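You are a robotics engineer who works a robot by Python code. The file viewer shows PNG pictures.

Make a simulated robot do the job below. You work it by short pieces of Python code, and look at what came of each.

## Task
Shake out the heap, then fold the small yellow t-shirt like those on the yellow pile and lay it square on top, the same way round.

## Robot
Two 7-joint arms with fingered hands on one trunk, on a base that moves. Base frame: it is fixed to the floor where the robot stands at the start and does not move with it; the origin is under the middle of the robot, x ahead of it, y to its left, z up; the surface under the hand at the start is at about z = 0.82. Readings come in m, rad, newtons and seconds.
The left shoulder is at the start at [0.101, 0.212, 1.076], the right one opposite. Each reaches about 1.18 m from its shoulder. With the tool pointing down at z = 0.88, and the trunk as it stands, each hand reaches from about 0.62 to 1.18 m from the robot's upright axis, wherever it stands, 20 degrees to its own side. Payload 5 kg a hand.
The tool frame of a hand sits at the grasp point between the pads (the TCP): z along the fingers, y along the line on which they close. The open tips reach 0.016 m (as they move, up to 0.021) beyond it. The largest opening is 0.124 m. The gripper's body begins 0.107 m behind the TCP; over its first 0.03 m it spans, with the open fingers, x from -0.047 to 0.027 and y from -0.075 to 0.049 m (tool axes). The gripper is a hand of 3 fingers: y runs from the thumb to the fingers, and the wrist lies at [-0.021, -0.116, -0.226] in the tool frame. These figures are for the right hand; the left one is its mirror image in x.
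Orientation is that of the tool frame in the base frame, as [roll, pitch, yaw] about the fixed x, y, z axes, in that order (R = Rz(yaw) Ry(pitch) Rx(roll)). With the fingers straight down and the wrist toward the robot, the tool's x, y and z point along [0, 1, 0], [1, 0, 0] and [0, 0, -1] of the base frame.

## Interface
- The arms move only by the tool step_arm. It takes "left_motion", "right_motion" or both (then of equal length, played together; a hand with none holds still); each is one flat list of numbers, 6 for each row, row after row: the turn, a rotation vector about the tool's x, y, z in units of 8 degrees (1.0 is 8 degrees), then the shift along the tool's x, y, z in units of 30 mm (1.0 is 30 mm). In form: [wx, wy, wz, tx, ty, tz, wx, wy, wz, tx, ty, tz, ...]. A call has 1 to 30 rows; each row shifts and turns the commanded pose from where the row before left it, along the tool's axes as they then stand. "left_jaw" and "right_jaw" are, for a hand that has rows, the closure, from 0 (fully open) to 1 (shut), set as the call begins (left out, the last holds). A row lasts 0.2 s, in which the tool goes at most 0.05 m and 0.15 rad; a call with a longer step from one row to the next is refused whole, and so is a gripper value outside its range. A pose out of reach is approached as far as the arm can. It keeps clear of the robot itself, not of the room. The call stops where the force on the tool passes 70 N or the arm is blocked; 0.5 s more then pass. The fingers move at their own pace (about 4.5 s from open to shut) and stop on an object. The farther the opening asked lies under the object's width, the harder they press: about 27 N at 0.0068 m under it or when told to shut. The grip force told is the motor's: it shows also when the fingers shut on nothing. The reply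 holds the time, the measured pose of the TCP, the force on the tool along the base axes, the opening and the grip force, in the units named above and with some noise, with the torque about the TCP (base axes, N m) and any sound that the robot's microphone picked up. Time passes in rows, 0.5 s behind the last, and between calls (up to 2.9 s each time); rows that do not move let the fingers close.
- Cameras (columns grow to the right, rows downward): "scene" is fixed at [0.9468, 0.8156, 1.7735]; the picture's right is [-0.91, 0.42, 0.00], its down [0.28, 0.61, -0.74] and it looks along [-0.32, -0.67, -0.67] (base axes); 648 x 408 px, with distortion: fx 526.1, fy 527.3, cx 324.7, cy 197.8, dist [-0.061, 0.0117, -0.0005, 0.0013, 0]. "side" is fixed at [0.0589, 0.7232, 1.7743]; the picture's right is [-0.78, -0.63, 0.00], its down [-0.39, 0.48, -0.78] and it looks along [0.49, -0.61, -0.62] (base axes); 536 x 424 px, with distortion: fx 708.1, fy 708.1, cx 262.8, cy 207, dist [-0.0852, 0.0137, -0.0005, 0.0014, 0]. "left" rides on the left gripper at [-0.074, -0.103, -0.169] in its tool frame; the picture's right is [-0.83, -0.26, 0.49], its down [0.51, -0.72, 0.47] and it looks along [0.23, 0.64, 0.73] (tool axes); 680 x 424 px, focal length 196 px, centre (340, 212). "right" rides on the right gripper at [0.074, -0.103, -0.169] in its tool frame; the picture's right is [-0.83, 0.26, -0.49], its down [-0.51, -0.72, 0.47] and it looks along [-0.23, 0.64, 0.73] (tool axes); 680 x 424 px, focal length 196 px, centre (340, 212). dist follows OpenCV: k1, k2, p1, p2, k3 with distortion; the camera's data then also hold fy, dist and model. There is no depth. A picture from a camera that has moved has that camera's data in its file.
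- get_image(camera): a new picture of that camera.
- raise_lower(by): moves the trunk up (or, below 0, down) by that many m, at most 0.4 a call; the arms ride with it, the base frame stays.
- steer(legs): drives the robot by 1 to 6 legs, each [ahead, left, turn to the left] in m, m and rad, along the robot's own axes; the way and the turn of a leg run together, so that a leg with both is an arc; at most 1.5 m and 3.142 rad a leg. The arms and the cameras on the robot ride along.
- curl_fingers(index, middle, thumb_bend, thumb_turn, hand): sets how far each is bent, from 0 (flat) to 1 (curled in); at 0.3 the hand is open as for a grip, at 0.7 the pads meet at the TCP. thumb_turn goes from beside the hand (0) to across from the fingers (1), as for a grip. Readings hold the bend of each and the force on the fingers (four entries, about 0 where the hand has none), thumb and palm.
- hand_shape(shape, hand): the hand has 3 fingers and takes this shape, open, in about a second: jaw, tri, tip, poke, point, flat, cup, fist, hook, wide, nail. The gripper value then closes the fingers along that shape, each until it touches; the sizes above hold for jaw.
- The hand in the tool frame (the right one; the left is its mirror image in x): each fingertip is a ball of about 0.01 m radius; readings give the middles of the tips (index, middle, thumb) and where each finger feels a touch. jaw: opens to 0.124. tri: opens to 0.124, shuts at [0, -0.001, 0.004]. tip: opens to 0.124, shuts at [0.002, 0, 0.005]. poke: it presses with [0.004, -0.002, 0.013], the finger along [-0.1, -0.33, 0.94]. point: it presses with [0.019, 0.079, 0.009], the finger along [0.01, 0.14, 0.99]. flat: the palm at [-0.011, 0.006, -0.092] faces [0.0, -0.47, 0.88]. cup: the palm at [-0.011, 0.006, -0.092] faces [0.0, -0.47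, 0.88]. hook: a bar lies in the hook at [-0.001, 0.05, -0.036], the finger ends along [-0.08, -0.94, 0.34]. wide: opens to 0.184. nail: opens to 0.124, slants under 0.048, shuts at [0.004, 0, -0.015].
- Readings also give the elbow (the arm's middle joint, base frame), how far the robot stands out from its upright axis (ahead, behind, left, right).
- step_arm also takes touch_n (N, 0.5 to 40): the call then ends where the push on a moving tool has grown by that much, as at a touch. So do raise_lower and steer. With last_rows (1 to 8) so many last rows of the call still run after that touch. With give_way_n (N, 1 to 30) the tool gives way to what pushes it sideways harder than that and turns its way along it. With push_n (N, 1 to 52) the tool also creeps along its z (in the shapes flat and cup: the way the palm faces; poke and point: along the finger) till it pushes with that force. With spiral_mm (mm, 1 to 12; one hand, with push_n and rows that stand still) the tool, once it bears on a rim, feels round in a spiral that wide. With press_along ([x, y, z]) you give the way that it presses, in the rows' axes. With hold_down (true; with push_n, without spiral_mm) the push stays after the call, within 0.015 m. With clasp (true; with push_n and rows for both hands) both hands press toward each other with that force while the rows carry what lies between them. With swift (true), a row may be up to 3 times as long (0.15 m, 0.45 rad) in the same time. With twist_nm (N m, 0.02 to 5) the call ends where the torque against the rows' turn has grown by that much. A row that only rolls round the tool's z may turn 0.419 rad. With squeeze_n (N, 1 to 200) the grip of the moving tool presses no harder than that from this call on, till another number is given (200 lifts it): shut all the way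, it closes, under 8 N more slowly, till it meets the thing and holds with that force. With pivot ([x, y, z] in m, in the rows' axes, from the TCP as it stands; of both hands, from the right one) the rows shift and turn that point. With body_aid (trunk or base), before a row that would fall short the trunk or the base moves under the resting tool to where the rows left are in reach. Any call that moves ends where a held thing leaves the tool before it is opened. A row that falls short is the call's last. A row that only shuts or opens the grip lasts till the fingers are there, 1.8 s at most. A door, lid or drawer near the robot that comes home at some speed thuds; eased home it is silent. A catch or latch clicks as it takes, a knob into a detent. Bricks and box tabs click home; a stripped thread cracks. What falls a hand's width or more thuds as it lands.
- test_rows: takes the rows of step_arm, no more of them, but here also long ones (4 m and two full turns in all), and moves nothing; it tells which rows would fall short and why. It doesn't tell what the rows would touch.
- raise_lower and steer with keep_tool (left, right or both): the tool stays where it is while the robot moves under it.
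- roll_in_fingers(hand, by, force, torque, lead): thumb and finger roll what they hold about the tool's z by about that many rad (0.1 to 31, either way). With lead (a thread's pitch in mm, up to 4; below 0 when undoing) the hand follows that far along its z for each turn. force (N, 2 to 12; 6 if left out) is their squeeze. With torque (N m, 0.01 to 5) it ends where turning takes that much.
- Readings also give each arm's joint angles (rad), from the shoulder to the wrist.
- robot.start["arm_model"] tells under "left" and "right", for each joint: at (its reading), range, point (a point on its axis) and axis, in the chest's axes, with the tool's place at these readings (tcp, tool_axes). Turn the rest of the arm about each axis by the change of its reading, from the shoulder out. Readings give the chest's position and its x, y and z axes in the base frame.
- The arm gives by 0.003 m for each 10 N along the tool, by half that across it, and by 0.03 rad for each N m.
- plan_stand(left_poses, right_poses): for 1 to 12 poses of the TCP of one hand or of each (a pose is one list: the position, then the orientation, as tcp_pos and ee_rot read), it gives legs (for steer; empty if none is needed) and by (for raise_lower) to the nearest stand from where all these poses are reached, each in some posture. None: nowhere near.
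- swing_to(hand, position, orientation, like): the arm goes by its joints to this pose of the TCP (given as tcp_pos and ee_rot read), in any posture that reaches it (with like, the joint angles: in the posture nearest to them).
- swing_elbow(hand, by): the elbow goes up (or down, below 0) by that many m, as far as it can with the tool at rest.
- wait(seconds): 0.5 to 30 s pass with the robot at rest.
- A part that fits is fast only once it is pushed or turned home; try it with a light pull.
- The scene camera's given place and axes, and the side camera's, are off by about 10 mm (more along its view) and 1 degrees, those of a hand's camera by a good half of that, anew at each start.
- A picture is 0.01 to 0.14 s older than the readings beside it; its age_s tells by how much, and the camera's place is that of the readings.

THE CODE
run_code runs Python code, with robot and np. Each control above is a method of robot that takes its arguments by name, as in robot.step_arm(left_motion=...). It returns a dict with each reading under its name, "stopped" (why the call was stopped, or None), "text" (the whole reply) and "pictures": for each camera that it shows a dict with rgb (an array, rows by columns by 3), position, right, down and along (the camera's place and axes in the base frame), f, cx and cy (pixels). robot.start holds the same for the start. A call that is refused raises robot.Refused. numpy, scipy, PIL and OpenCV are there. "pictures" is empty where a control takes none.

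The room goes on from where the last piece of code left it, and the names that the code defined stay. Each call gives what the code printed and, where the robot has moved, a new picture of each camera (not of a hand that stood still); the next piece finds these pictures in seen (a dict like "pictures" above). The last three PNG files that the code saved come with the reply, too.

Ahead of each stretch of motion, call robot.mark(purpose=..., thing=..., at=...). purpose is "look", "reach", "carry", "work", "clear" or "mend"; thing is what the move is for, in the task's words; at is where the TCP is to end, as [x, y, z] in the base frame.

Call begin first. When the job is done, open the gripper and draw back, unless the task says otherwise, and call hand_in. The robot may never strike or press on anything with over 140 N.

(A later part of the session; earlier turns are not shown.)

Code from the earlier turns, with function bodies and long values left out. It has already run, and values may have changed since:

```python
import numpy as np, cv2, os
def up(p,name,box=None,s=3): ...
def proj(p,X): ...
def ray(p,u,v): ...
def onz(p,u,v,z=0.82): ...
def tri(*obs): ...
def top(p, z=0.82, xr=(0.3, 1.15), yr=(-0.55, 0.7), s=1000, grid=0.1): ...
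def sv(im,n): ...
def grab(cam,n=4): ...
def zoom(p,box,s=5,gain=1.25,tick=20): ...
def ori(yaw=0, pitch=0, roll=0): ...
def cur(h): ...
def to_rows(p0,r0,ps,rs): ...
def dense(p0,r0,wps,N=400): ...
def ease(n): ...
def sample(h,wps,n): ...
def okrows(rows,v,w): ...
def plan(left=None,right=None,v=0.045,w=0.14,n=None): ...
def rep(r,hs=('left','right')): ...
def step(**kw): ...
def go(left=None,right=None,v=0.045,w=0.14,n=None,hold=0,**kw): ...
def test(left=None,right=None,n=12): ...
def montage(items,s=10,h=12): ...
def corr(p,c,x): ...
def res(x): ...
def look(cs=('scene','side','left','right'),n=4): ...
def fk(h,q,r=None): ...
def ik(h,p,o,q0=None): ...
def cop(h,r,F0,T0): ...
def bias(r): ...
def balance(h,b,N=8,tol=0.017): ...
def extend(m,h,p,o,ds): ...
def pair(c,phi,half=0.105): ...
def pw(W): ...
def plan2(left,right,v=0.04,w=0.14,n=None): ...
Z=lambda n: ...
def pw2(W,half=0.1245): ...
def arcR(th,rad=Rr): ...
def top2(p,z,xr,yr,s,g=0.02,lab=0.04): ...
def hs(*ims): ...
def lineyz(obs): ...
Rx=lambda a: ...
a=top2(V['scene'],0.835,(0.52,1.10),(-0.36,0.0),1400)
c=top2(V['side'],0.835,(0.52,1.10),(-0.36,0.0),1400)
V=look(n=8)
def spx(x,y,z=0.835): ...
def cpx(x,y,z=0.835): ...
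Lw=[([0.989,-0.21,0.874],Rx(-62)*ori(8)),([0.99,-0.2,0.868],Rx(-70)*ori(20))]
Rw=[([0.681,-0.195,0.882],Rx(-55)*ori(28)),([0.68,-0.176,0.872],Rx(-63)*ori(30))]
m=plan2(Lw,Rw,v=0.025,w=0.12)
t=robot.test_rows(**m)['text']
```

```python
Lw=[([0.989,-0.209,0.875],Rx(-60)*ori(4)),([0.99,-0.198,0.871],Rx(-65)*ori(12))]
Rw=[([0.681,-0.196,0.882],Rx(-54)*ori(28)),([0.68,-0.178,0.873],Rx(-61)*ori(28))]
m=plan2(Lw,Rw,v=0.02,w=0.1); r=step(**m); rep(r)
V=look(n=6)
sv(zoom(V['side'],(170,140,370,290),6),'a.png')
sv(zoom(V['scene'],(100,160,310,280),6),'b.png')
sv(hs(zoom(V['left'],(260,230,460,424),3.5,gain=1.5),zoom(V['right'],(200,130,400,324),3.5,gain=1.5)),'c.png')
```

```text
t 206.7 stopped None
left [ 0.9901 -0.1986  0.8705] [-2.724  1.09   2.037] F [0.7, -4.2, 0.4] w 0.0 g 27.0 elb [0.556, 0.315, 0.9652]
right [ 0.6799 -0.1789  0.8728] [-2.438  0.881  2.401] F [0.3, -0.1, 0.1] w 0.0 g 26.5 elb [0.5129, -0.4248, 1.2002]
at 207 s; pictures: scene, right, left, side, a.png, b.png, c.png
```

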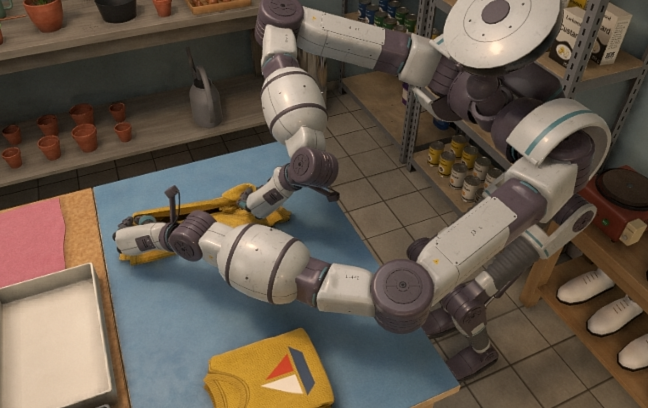

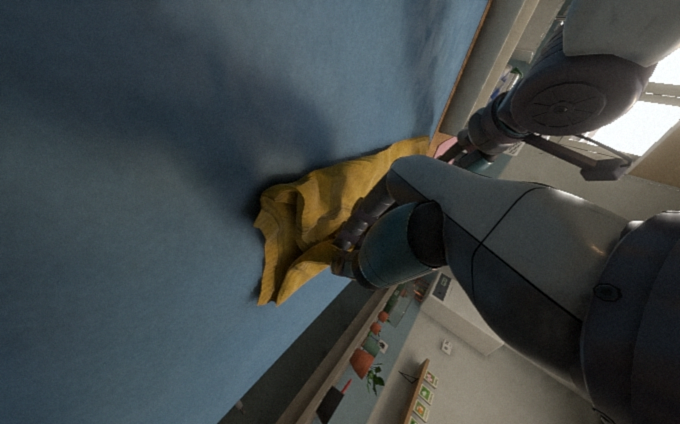

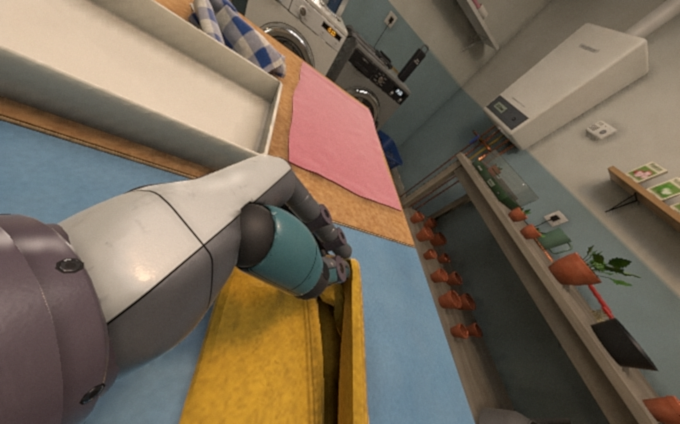

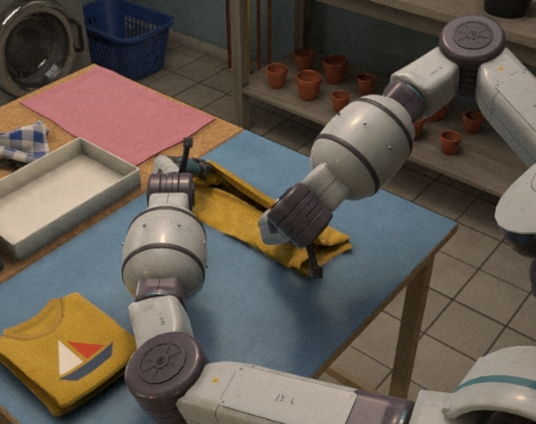

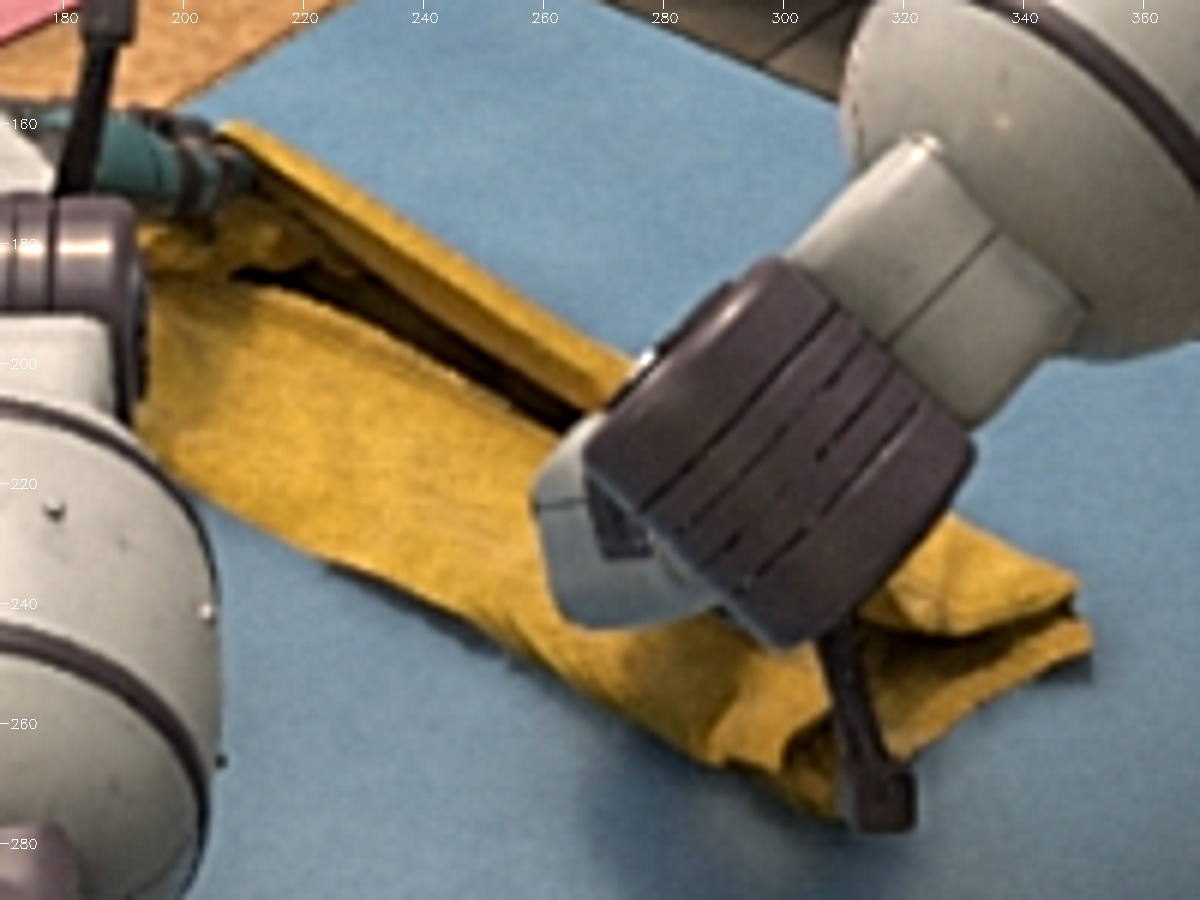

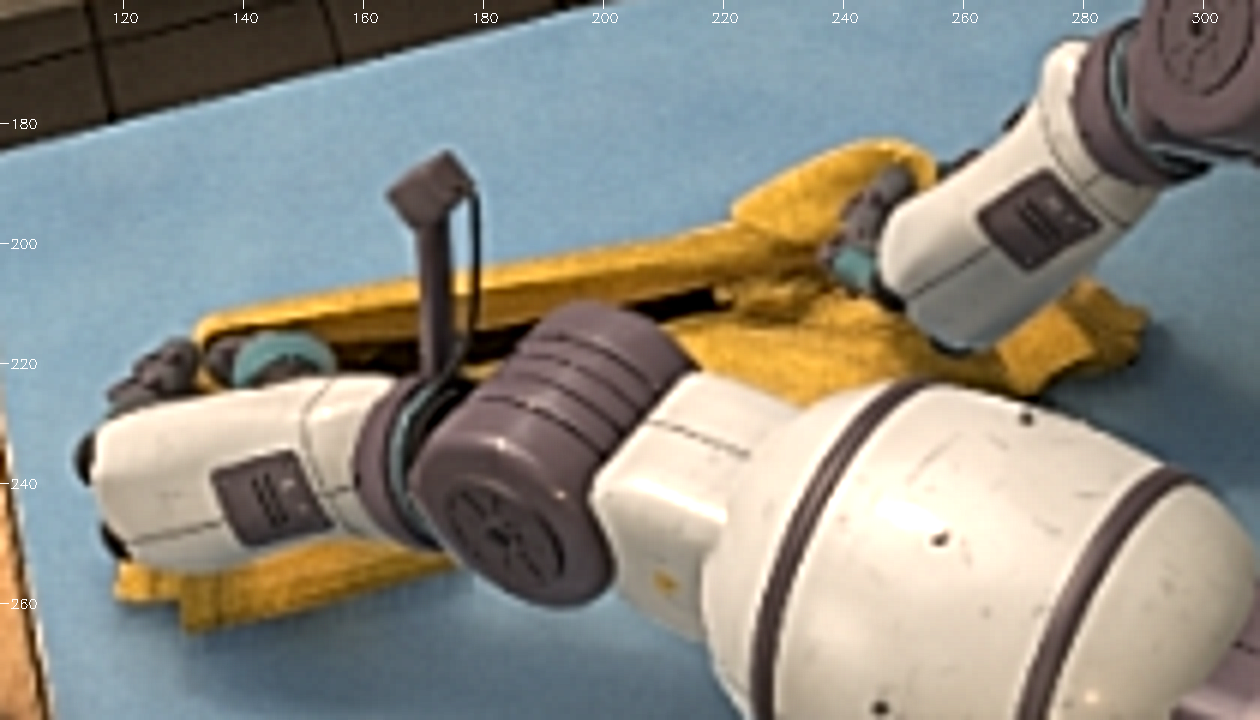

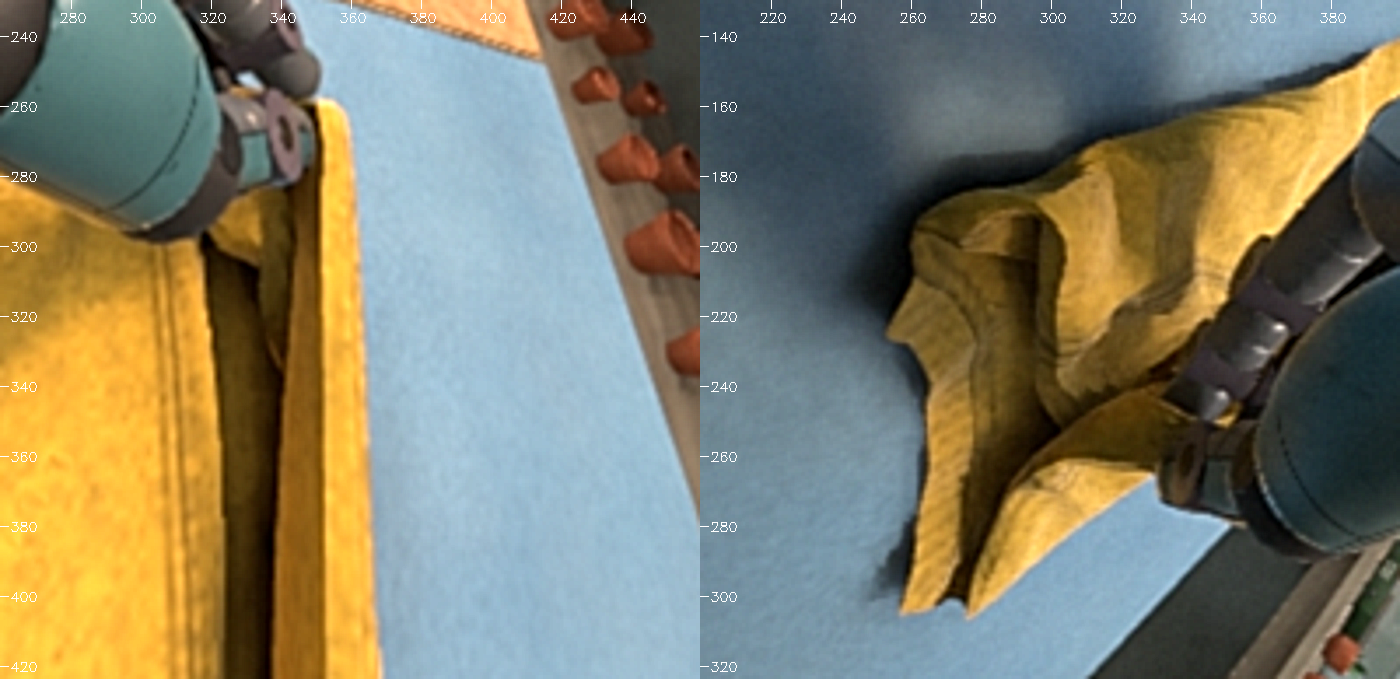

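```python
robot.mark(purpose='clear',thing='right flap of the small yellow t-shirt',at=[0.96,-0.08,0.96])
r=step(left_motion=Z(1),right_motion=Z(1),left_jaw=0.72,right_jaw=0.72); rep(r)
Lw=[([0.99,-0.17,0.876],Rx(-64)*ori(11)),([0.985,-0.125,0.905],Rx(-52)*ori(5)),([0.96,-0.07,0.96],ori(-10,0,-25))]
Rw=[([0.68,-0.15,0.878],Rx(-60)*ori(28)),([0.675,-0.105,0.905],Rx(-48)*ori(24)),([0.66,-0.10,0.96],Rx(-22)*ori(12))]
m=plan2(Lw,Rw,v=0.03,w=0.14); t=robot.test_rows(**m)['text']; print(t[:200])
if t.startswith('every'):
    r=step(**m); rep(r)
V=look(n=6)
a=top2(V['scene'],0.84,(0.56,1.08),(-0.36,0.0),1500); c=top2(V['side'],0.84,(0.56,1.08),(-0.36,0.0),1500); d=top2(V['left'],0.84,(0.56,1.08),(-0.36,0.0),1500)
sv(hs(a,c,d),'a.png')
```

```text
t 208.7 stopped None
left [ 0.99   -0.1982  0.8712] [-2.724  1.09   2.037] F [0.9, -4.3, 0.7] w 0.0337 g 0.0 elb [0.5559, 0.316, 0.965]
right [ 0.6799 -0.1784  0.8731] [-2.436  0.88   2.403] F [-0.5, 0.2, -0.1] w 0.0363 g 0.2 elb [0.5121, -0.4248, 1.2]
every row is in reach
left fingertips at the last pose, as now bent (base frame): [[0.986, -0.084, 0.959], [0.989, -0.063, 0.949], [0.933, -0.067, 0.956]]
right fingertips at the last pose, as now ben
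t 211.5 stopped None
left [ 0.9601 -0.0707  0.9596] [-3.136  0.438  1.397] F [0.5, -2.3, 0.5] w 0.0339 g 0.1 elb [0.554, 0.3703, 1.095]
right [ 0.6603 -0.0995  0.9602] [-3.059  0.376  1.793] F [-0.5, -0.1, -0.7] w 0.0361 g 0.1 elb [0.4679, -0.491, 1.211]
at 212 s; pictures: scene, right, left, side, a.png
```

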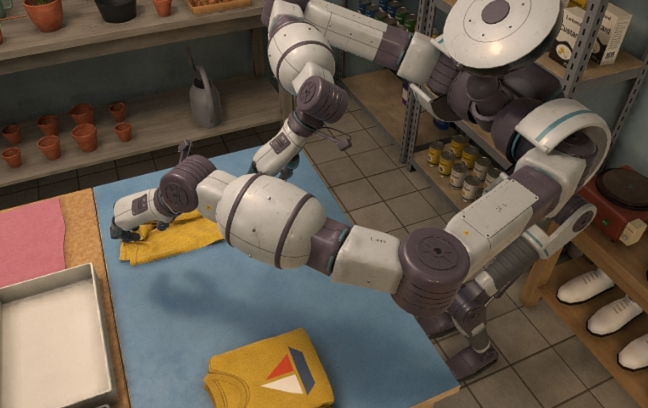

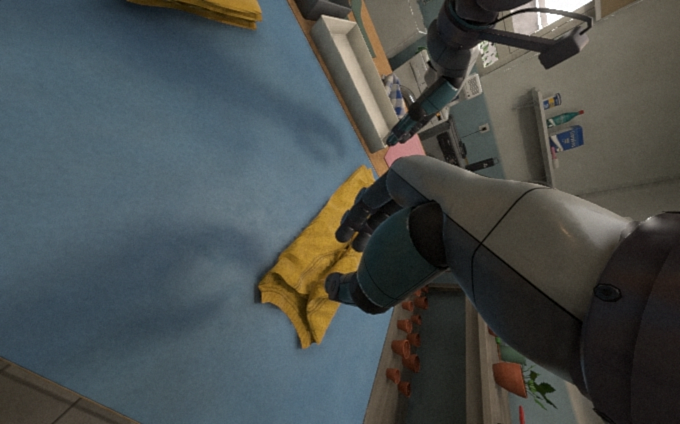

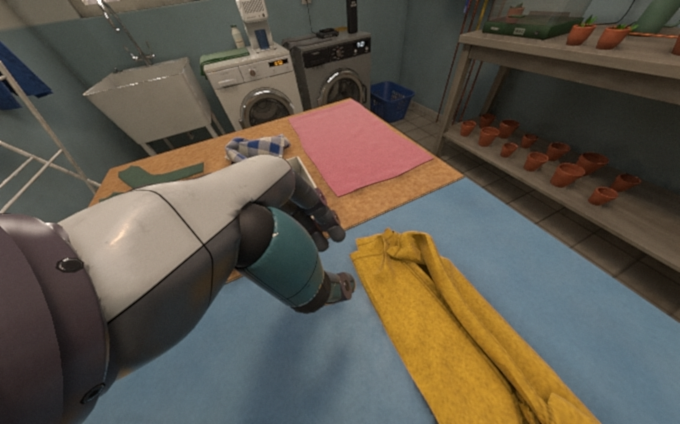

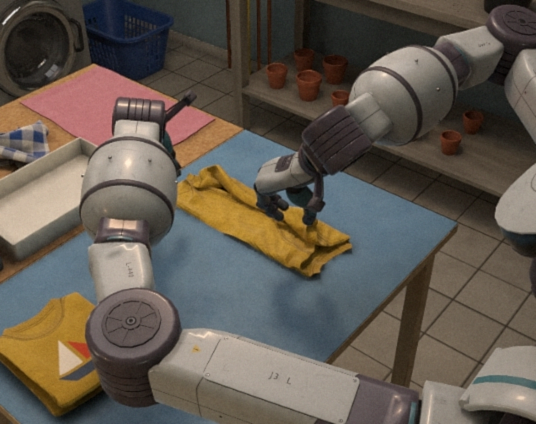

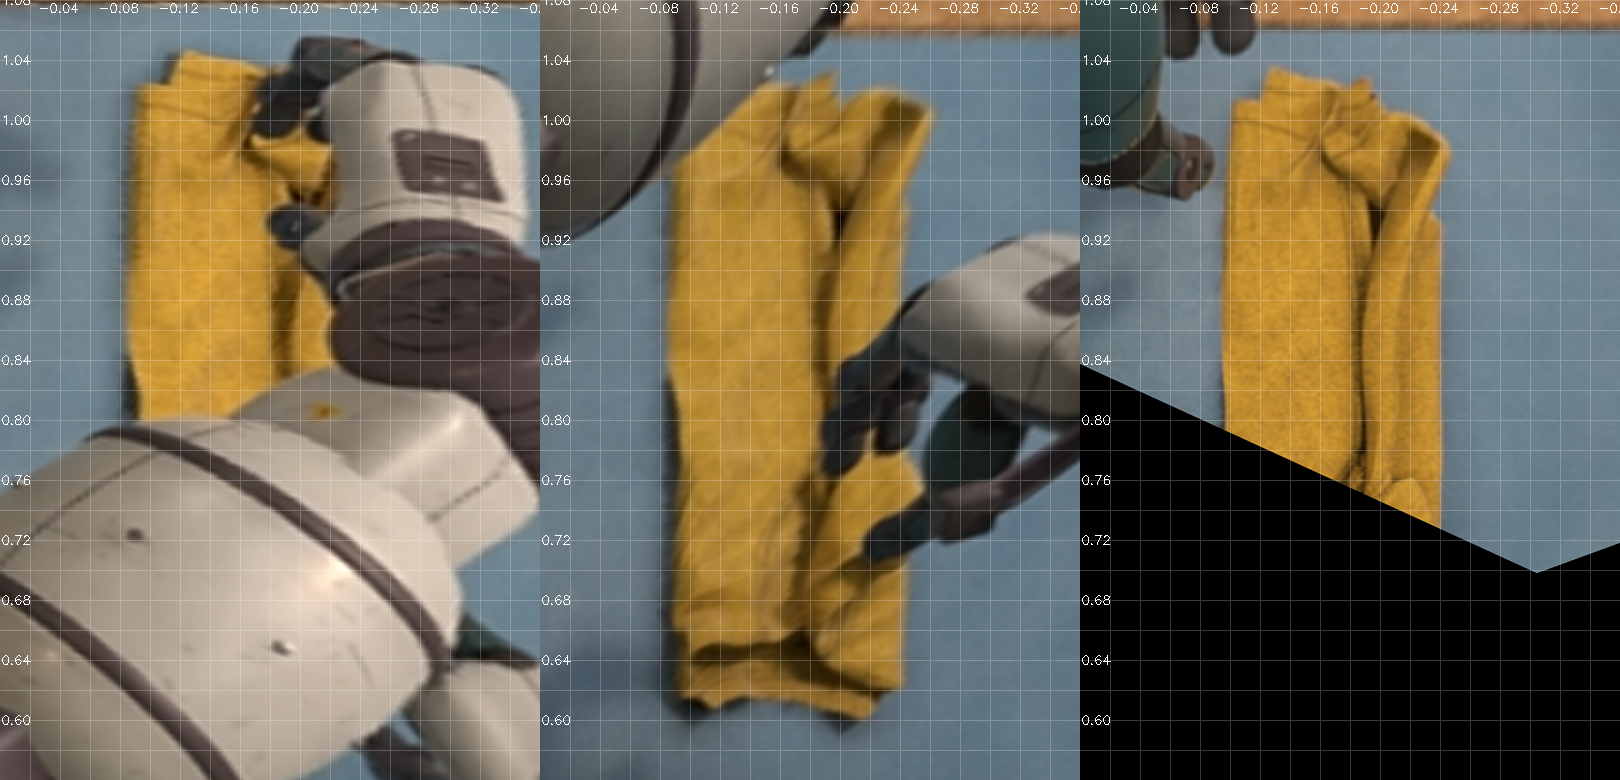

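```python
V=look(n=8)
sv(zoom(V['left'],(340,210,610,424),5,gain=1.3),'a.png')
sv(zoom(V['side'],(170,150,370,290),6.5),'b.png')
sv(zoom(V['right'],(240,150,400,360),5,gain=1.5),'c.png')
```

```text
at 212 s; pictures: a.png, b.png, c.png
```

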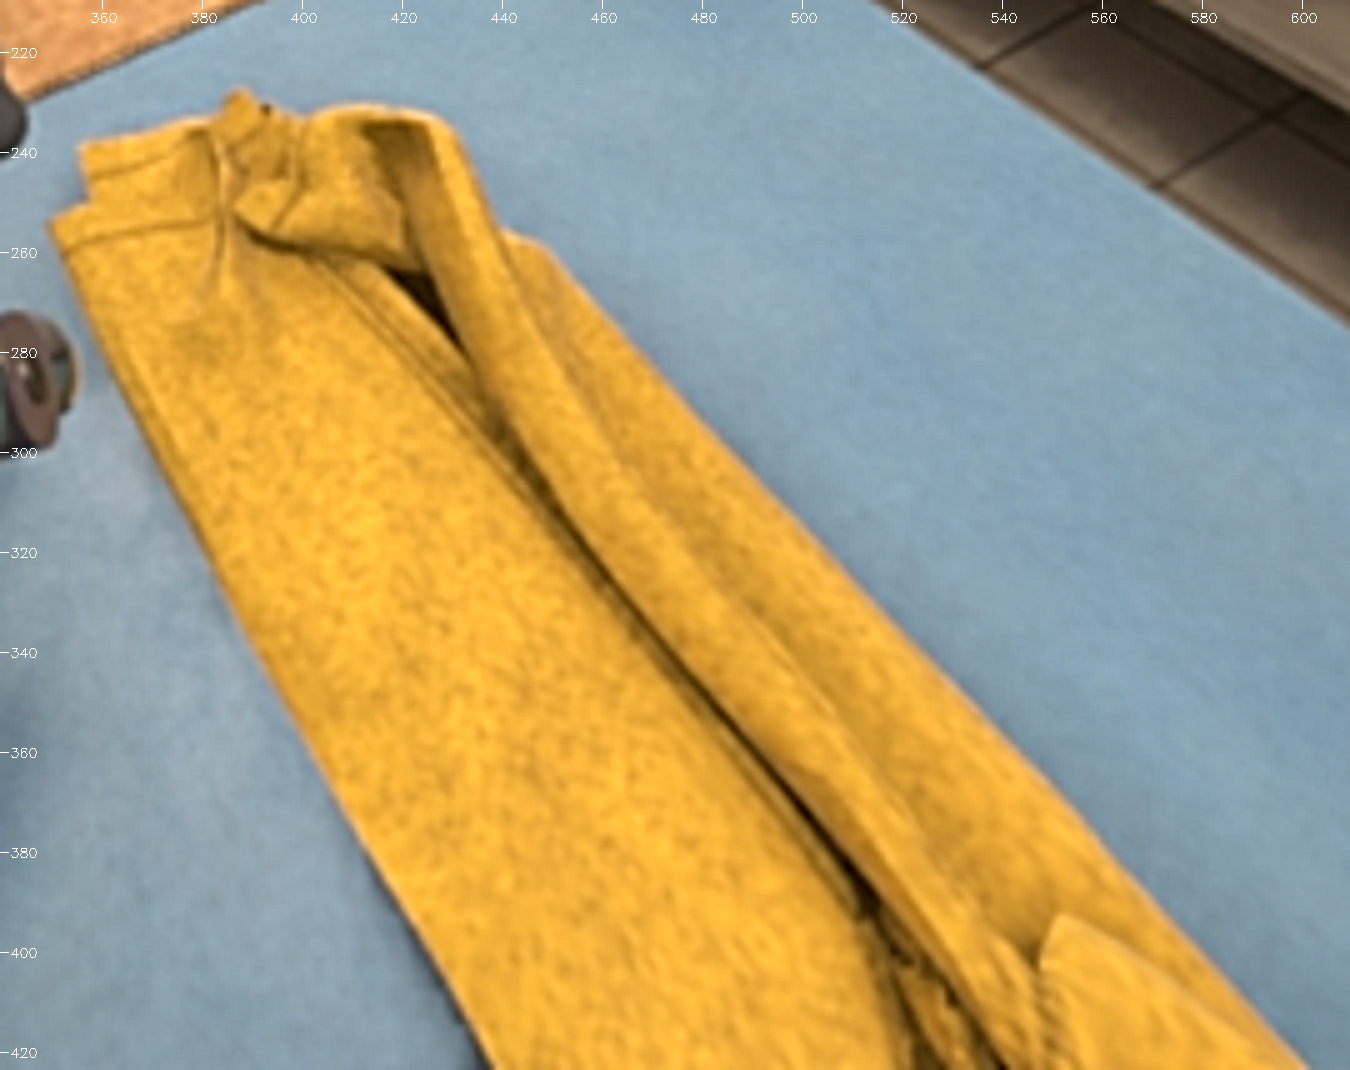

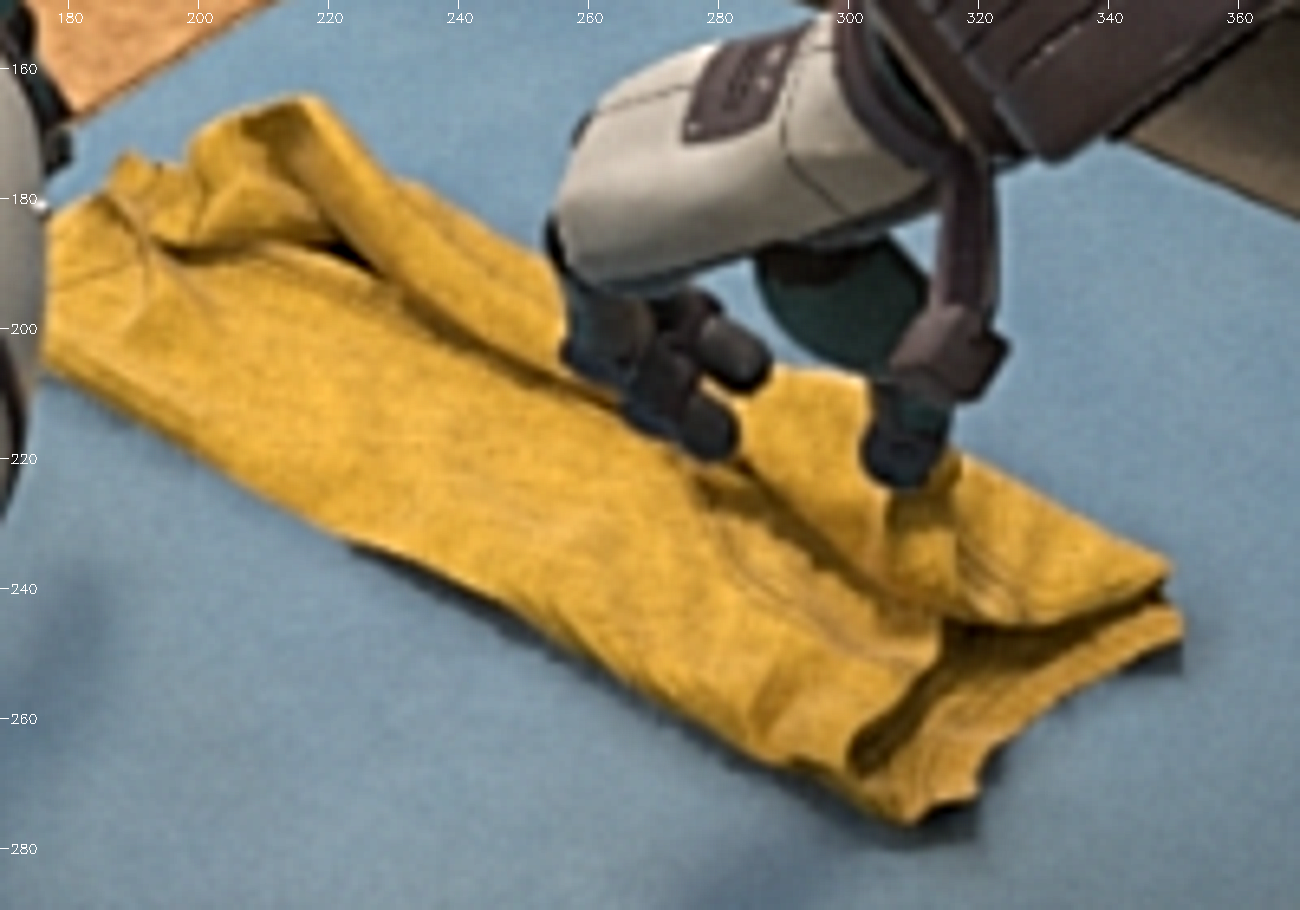

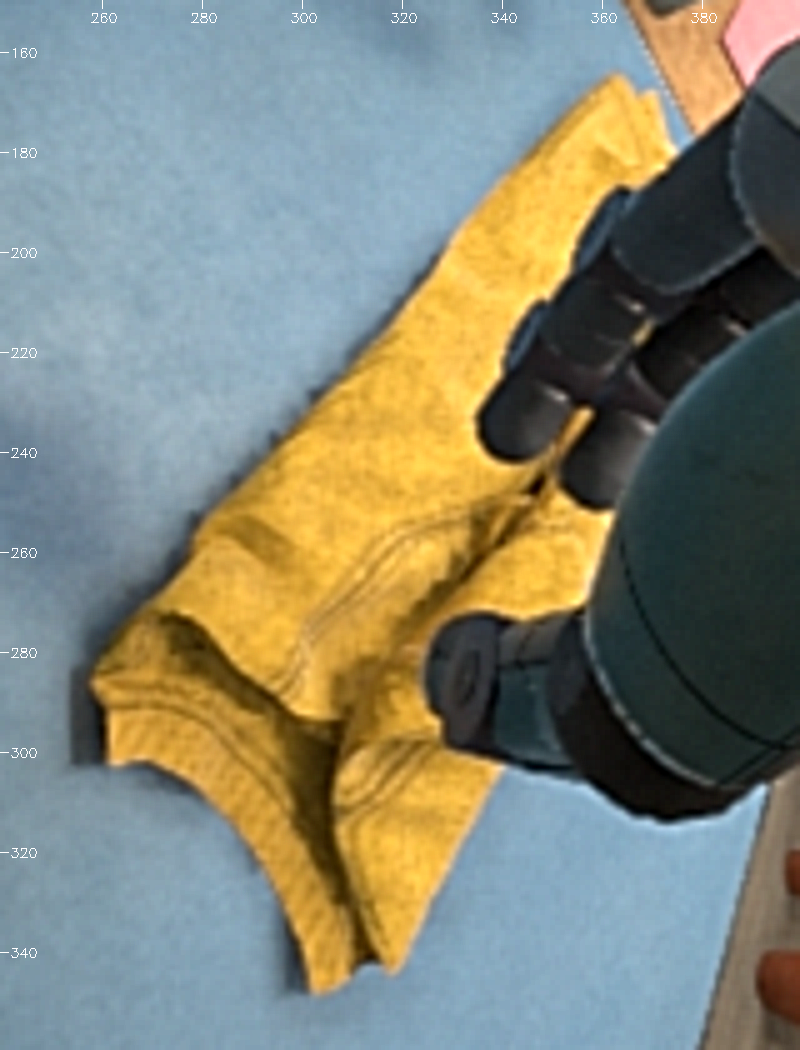

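```python
S=V['side'];L=V['left'];R=V['right'];C=V['scene']
for n,obs in [('strip top hem',[(L,428,233),(S,217,164)]),('crease end',[(L,444,257),(S,232,177.5)]),('hem nub',[(L,387,228),(S,189.5,173)]),('hem zig',[(L,387,252),(S,194,186.5)]),('dark tri',[(L,424,266),(S,222,187.5)]),('wrinkle end',[(L,376,273),(S,188,200)]),
 ('L armpit',[(R,345,249),(S,277,222)]),('R collar tip',[(R,302,348),(S,351,247)]),('R crease',[(R,319,344),(S,349,236)]),('R junc',[(R,307,311),(S,324,245)]),('L collar tip',[(R,261,302),(S,319,272)]),('L sh',[(R,258,286),(S,309,276)]),('L loop',[(R,273,272),(S,301,268)]),('L junc',[(R,296,289),(S,311,251)]),('L dent',[(R,283,254),(S,287,264)])]:
    X,e=tri(*obs); print(n,np.round(X,3),e)
for u,v in [(551,393),(570,405),(590,420)]:
    print([np.round(onz(L,u,v,z),3) for z in (0.85,0.865,0.88)])
print([np.round(onz(S,u,v,z),3) for u,v in [(290,206),(303,208),(316,219)] for z in (0.865,0.88)])
```

```text
strip top hem [ 0.968 -0.222  0.878] [array([-0.1,  0. ]), array([0.1, 0. ])]
crease end [ 0.931 -0.23   0.853] [array([ 0.2, -0. ]), array([-0.1,  0.1])]
hem nub [ 1.022 -0.186  0.849] [array([0.3, 0.1]), array([-0.2,  0. ])]
hem zig [ 0.984 -0.161  0.843] [array([0.2, 0.1]), array([-0.2,  0.1])]
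dark tri [ 0.937 -0.201  0.839] [array([0.6, 0. ]), array([-0.4,  0.2])]
wrinkle end [ 0.965 -0.125  0.835] [array([-1.2, -0.4]), array([0.9, 0. ])]
L armpit [ 0.764 -0.18   0.846] [array([-1.6,  0.3]), array([-0.3, -1.4])]
R collar tip [ 0.597 -0.205  0.847] [array([0.8, 1.1]), array([-0.6,  0.7])]
R crease [ 0.613 -0.222  0.856] [array([0.7, 0.7]), array([-0.4,  0.6])]
R junc [ 0.631 -0.164  0.865] [array([-0.4, -1.3]), array([ 0.8, -0.3])]
L collar tip [ 0.605 -0.111  0.845] [array([ 0. , -0.4]), array([0.3, 0. ])]
L sh [ 0.618 -0.097  0.837] [array([ 0.1, -0.6]), array([0.4, 0.1])]
L loop [ 0.64  -0.098  0.844] [array([-0.1,  0.4]), array([-0.3, -0. ])]
L junc [ 0.638 -0.129  0.867] [array([ 0. , -0.3]), array([0.2, 0.1])]
L dent [ 0.669 -0.094  0.84 ] [array([-0., -0.]), array([0. , 0.1])]
[array([ 0.765, -0.215,  0.85 ]), array([ 0.77 , -0.206,  0.865]), array([ 0.774, -0.198,  0.88 ])]
[array([ 0.751, -0.222,  0.85 ]), array([ 0.757, -0.213,  0.865]), array([ 0.762, -0.204,  0.88 ])]
[array([ 0.737, -0.227,  0.85 ]), array([ 0.744, -0.218,  0.865]), array([ 0.75 , -0.209,  0.88 ])]
[array([ 0.758, -0.218,  0.865]), array([ 0.747, -0.202,  0.88 ]), array([ 0.733, -0.229,  0.865]), array([ 0.722, -0.214,  0.88 ]), array([ 0.691, -0.217,  0.865]), array([ 0.68 , -0.201,  0.88 ])]
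at 212 s; pictures: none, as the robot has not moved
```

```python
oL=ori(0,2.8,-22); oR=ori(0,0,0)
pL=np.array([0.935,-0.15,0.852]); pR=np.array([0.73,-0.143,0.852])
Lw=[(pL+[0.003,0.008,0.035],oL),(pL,oL),(pL+[0,0,-0.012],oL),(pL+[0,0.05,-0.012],oL)]
Rw=[(pR+[-0.003,0.005,0.04],oR),(pR,oR),(pR+[0,0,-0.012],oR),(pR+[0,0.05,-0.012],oR)]
t=robot.test_rows(**plan2(Lw,Rw))['text']; print(t)
```

```text
every row is in reach
left fingertips at the last pose, as now bent (base frame): [[0.963, -0.108, 0.84], [0.963, -0.087, 0.831], [0.908, -0.101, 0.835]]
right fingertips at the last pose, as now bent (base frame): [[0.756, -0.085, 0.835], [0.757, -0.109, 0.836], [0.701, -0.093, 0.836]]
at 212 s; pictures: scene, side
```

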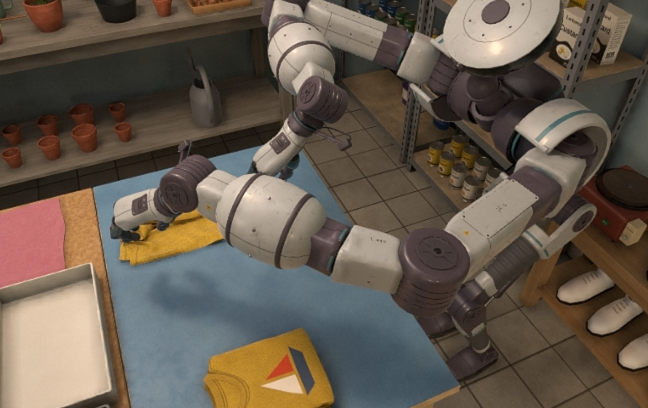

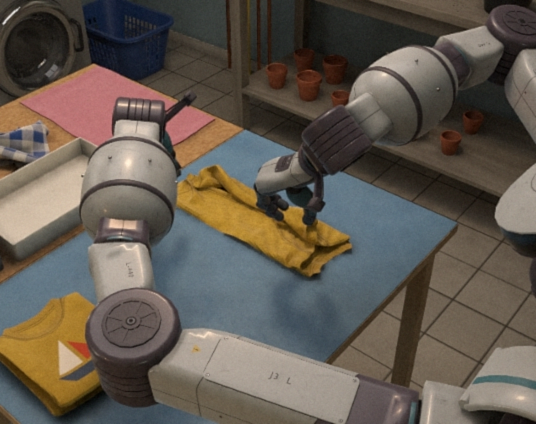

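```python
robot.mark(purpose='work',thing='smooth the left flap of the t-shirt outward to the width of the pile',at=[0.935,-0.10,0.842])
oL=ori(0,3.2,-22)
Lw=[(pL+[0.003,0.012,0.04],oL),(pL,oL)]
Rw=[(pR+[-0.006,0.006,0.045],oR),(pR,oR)]
m=plan2(Lw,Rw,v=0.03); m={k:x+Z(2) for k,x in m.items()}
r=step(**m,left_jaw=0.27,right_jaw=0.27); rep(r)
b=bias(r)
r=step(left_motion=Z(5),right_motion=Z(5),push_n=2); rep(r)
for h in ('left','right'): print(h,cop(h,r,*b[h]))
V=look(n=4)
sv(hs(zoom(V['left'],(200,170,500,424),2.6,gain=1.4),zoom(V['right'],(180,130,480,384),2.6,gain=1.4)),'c.png')
```

```text
t 214.1 stopped None
left [ 0.9362 -0.1494  0.8519] [3.081 0.383 1.567] F [0.3, -2.0, 0.0] w 0.092 g 0.1 elb [0.5669, 0.3251, 1.0658]
right [ 0.7294 -0.1431  0.8512] [ 3.14  -0.004  1.578] F [-0.5, -0.2, 0.0] w 0.0897 g 0.1 elb [0.4241, -0.5651, 1.1131]
t 215.6 stopped None
left [ 0.9364 -0.151   0.8471] [3.081 0.383 1.567] F [0.3, -2.1, 0.3] w 0.092 g 0.1 elb [0.5678, 0.323, 1.062]
right [ 0.7296 -0.1432  0.8467] [ 3.14  -0.004  1.578] F [-0.4, -0.1, -0.4] w 0.0897 g 0.0 elb [0.4241, -0.5652, 1.1111]
left (array([ 0. , -0.1,  0.3]), array([ 0.093, -0.065, -0.041]))
right (array([ 0.1,  0.1, -0.4]), array([ 0.   , -0.025, -0.   ]))
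at 216 s; pictures: scene, right, left, side, c.png
```

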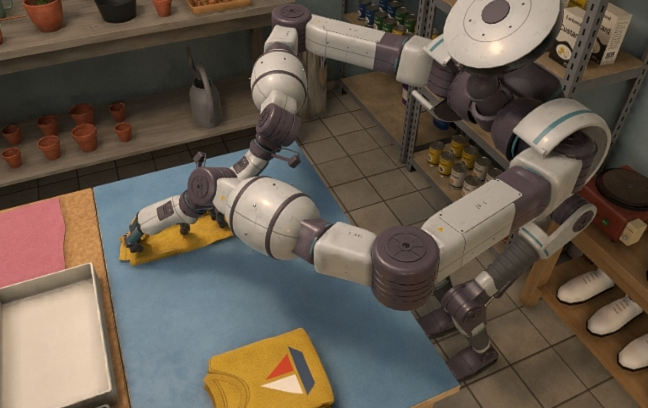

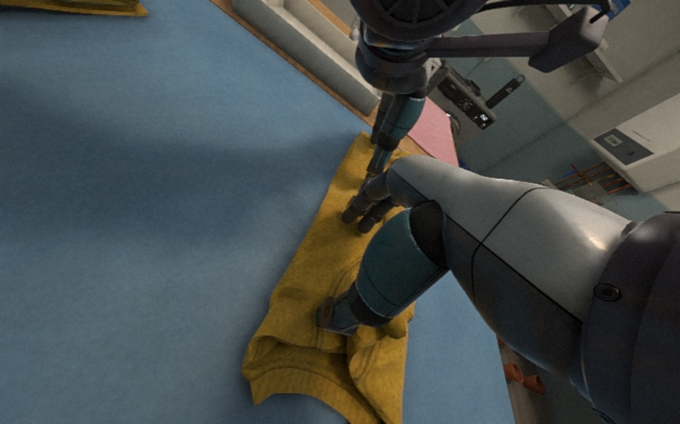

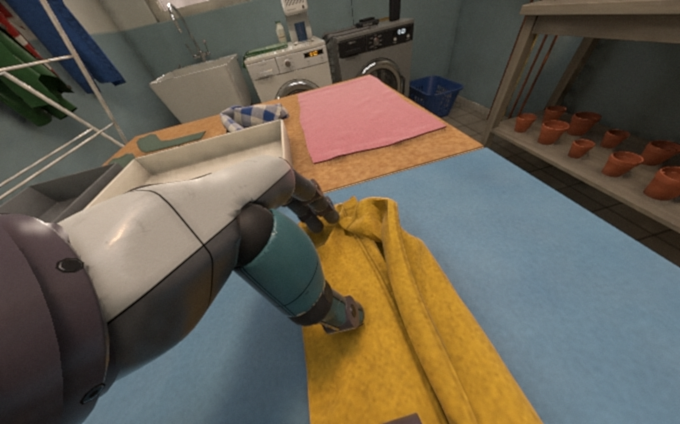

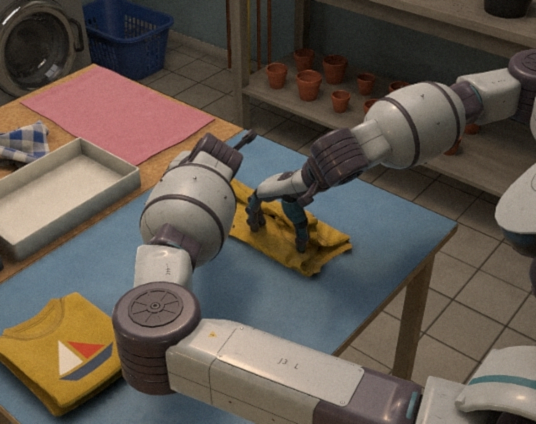

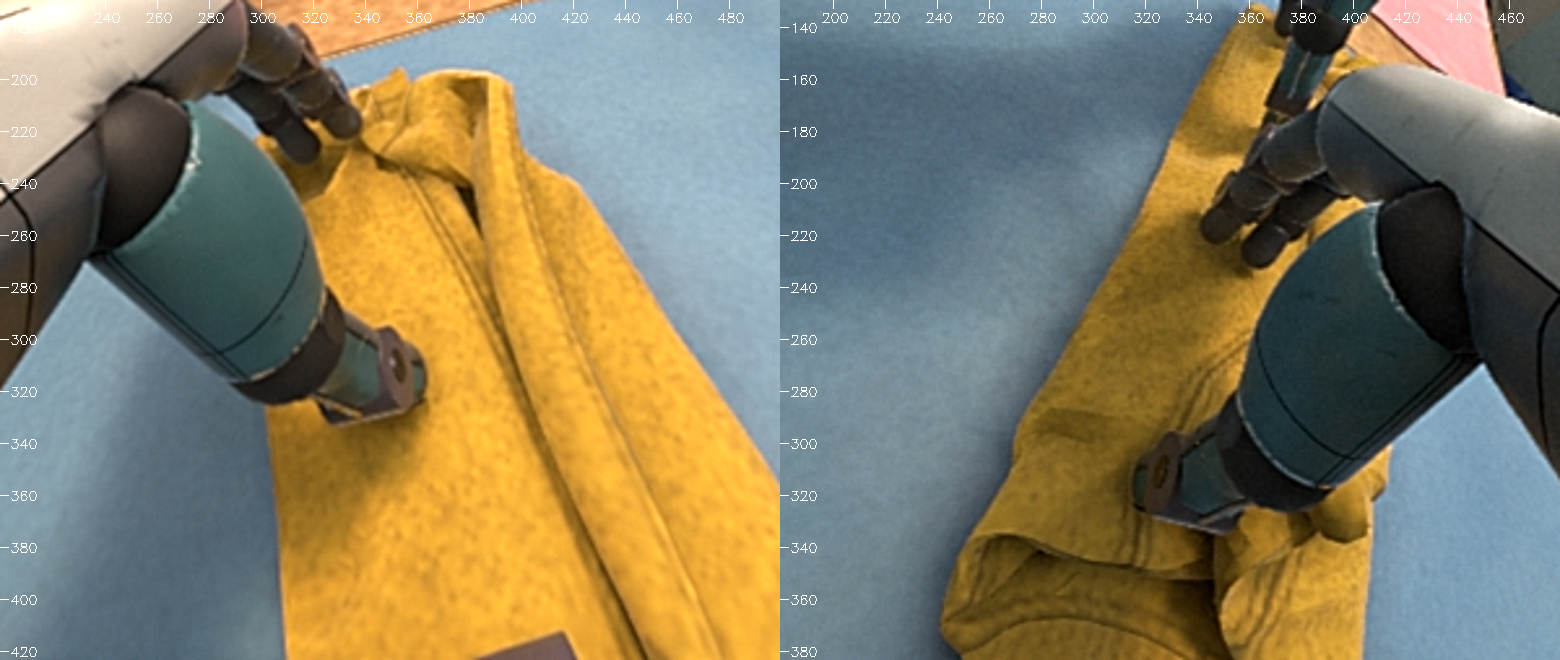

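```python
V0=V
Lw=[([0.936,-0.151,0.8425],oL),([0.936,-0.138,0.842],oL),([0.936,-0.123,0.842],oL)]
Rw=[([0.7295,-0.143,0.8425],oR),([0.7295,-0.13,0.842],oR),([0.7295,-0.115,0.842],oR)]
m=plan2(Lw,Rw,v=0.008); r=step(**m); rep(r)
V=look(n=4)
def tv(V,cs,z=0.84,xr=(0.56,1.08),yr=(-0.30,-0.02),s=1500): return hs(*[top2(V[c],z,xr,yr,s) for c in cs])
sv(np.vstack([tv(V0,('side','left','right')),tv(V,('side','left','right'))]),'a.png')
```

```text
t 217.4 stopped None
left [ 0.9355 -0.1229  0.8412] [3.087 0.383 1.575] F [0.8, -2.3, 0.2] w 0.092 g 0.0 elb [0.5608, 0.3458, 1.057]
right [ 0.7289 -0.1148  0.8419] [-3.14   0.005  1.569] F [-0.3, -0.6, 0.0] w 0.0898 g 0.1 elb [0.4471, -0.543, 1.1089]
at 218 s; pictures: scene, right, left, side, a.png
```

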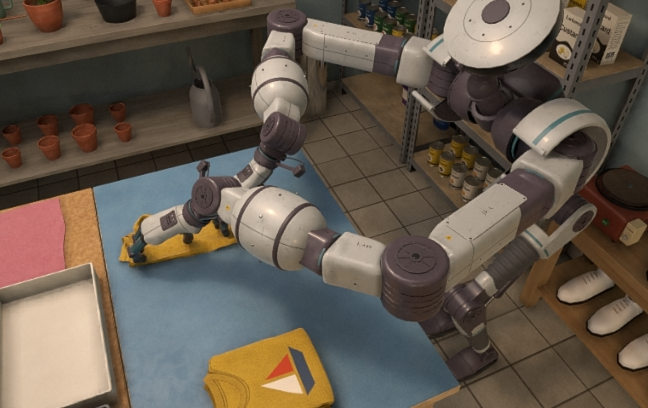

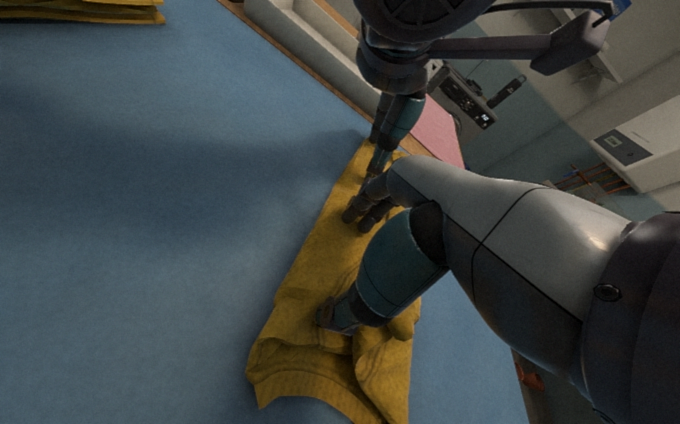

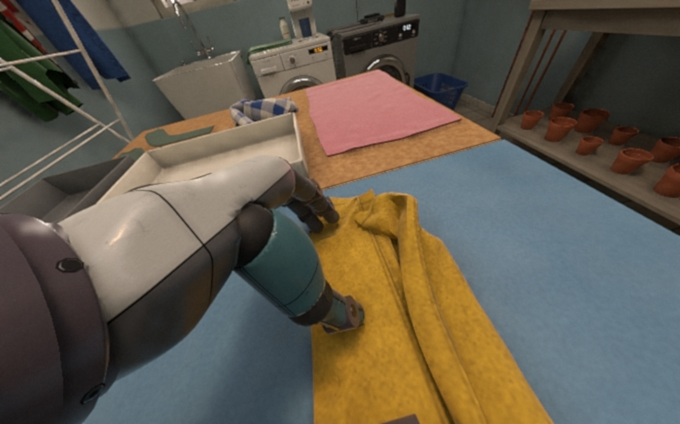

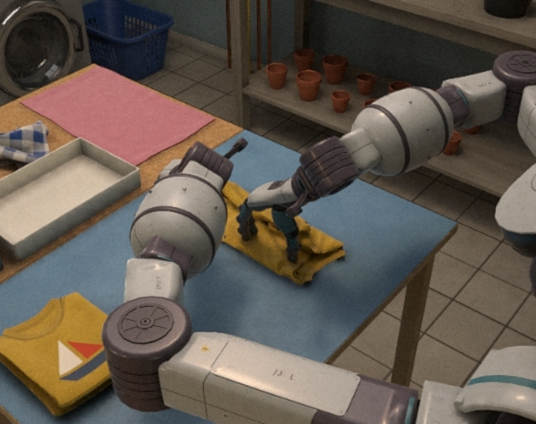

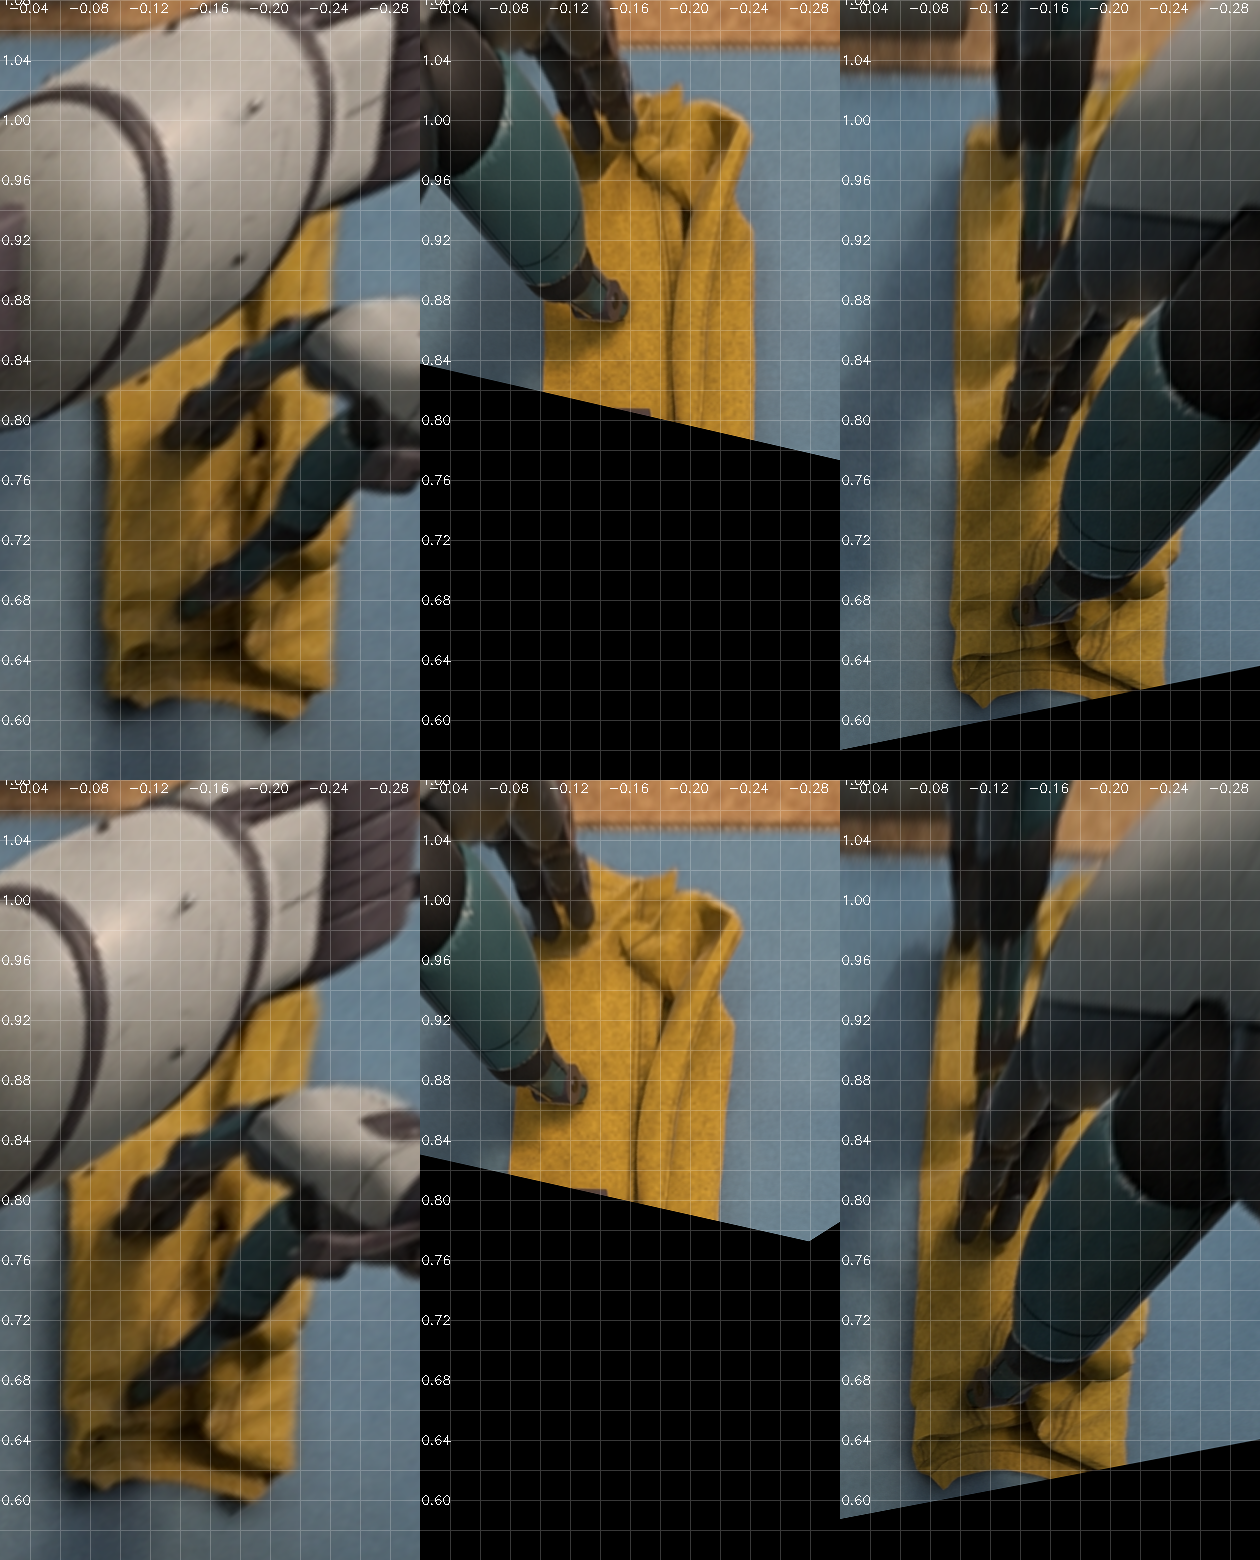

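```python
robot.mark(purpose='reach',thing='standing right sleeve and edge of the t-shirt',at=[0.73,-0.262,0.875])
oL=ori(0,3.2,-22); oR=ori(0,0,-8)
Lw=[([0.936,-0.124,0.872],oL),([0.932,-0.16,0.912],oL),([0.926,-0.235,0.915],oL),([0.922,-0.275,0.892],oL)]
Rw=[([0.7295,-0.116,0.875],ori(0,0,0)),([0.729,-0.15,0.916],ori(0,0,-2)),([0.728,-0.225,0.918],ori(0,0,-6)),([0.728,-0.266,0.893],oR)]
m=plan2(Lw,Rw,v=0.04); t=robot.test_rows(**m)['text']; print(t[:200])
if t.startswith('every'):
    r=step(**m,right_jaw=0.62); rep(r)
V=look(n=6)
sv(tv(V,('scene','side','left','right'),z=0.85),'a.png')
sv(hs(zoom(V['left'],(160,170,460,424),2.6,gain=1.4),zoom(V['right'],(160,110,460,364),2.6,gain=1.4)),'c.png')
```

```text
every row is in reach
left fingertips at the last pose, as now bent (base frame): [[0.977, -0.285, 0.893], [0.977, -0.261, 0.885], [0.866, -0.278, 0.886]]
right fingertips at the last pose, as now ben
t 219.9 stopped None
left [ 0.9216 -0.2753  0.8919] [3.085 0.385 1.567] F [0.5, -2.0, -0.1] w 0.092 g 0.0 elb [0.5808, 0.215, 1.087]
right [ 0.7286 -0.266   0.8929] [-3.14   0.136  1.571] F [0.0, -0.5, -0.4] w 0.0469 g 0.1 elb [0.3539, -0.616, 1.1251]
at 220 s; pictures: scene, right, left, side, a.png, c.png
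```

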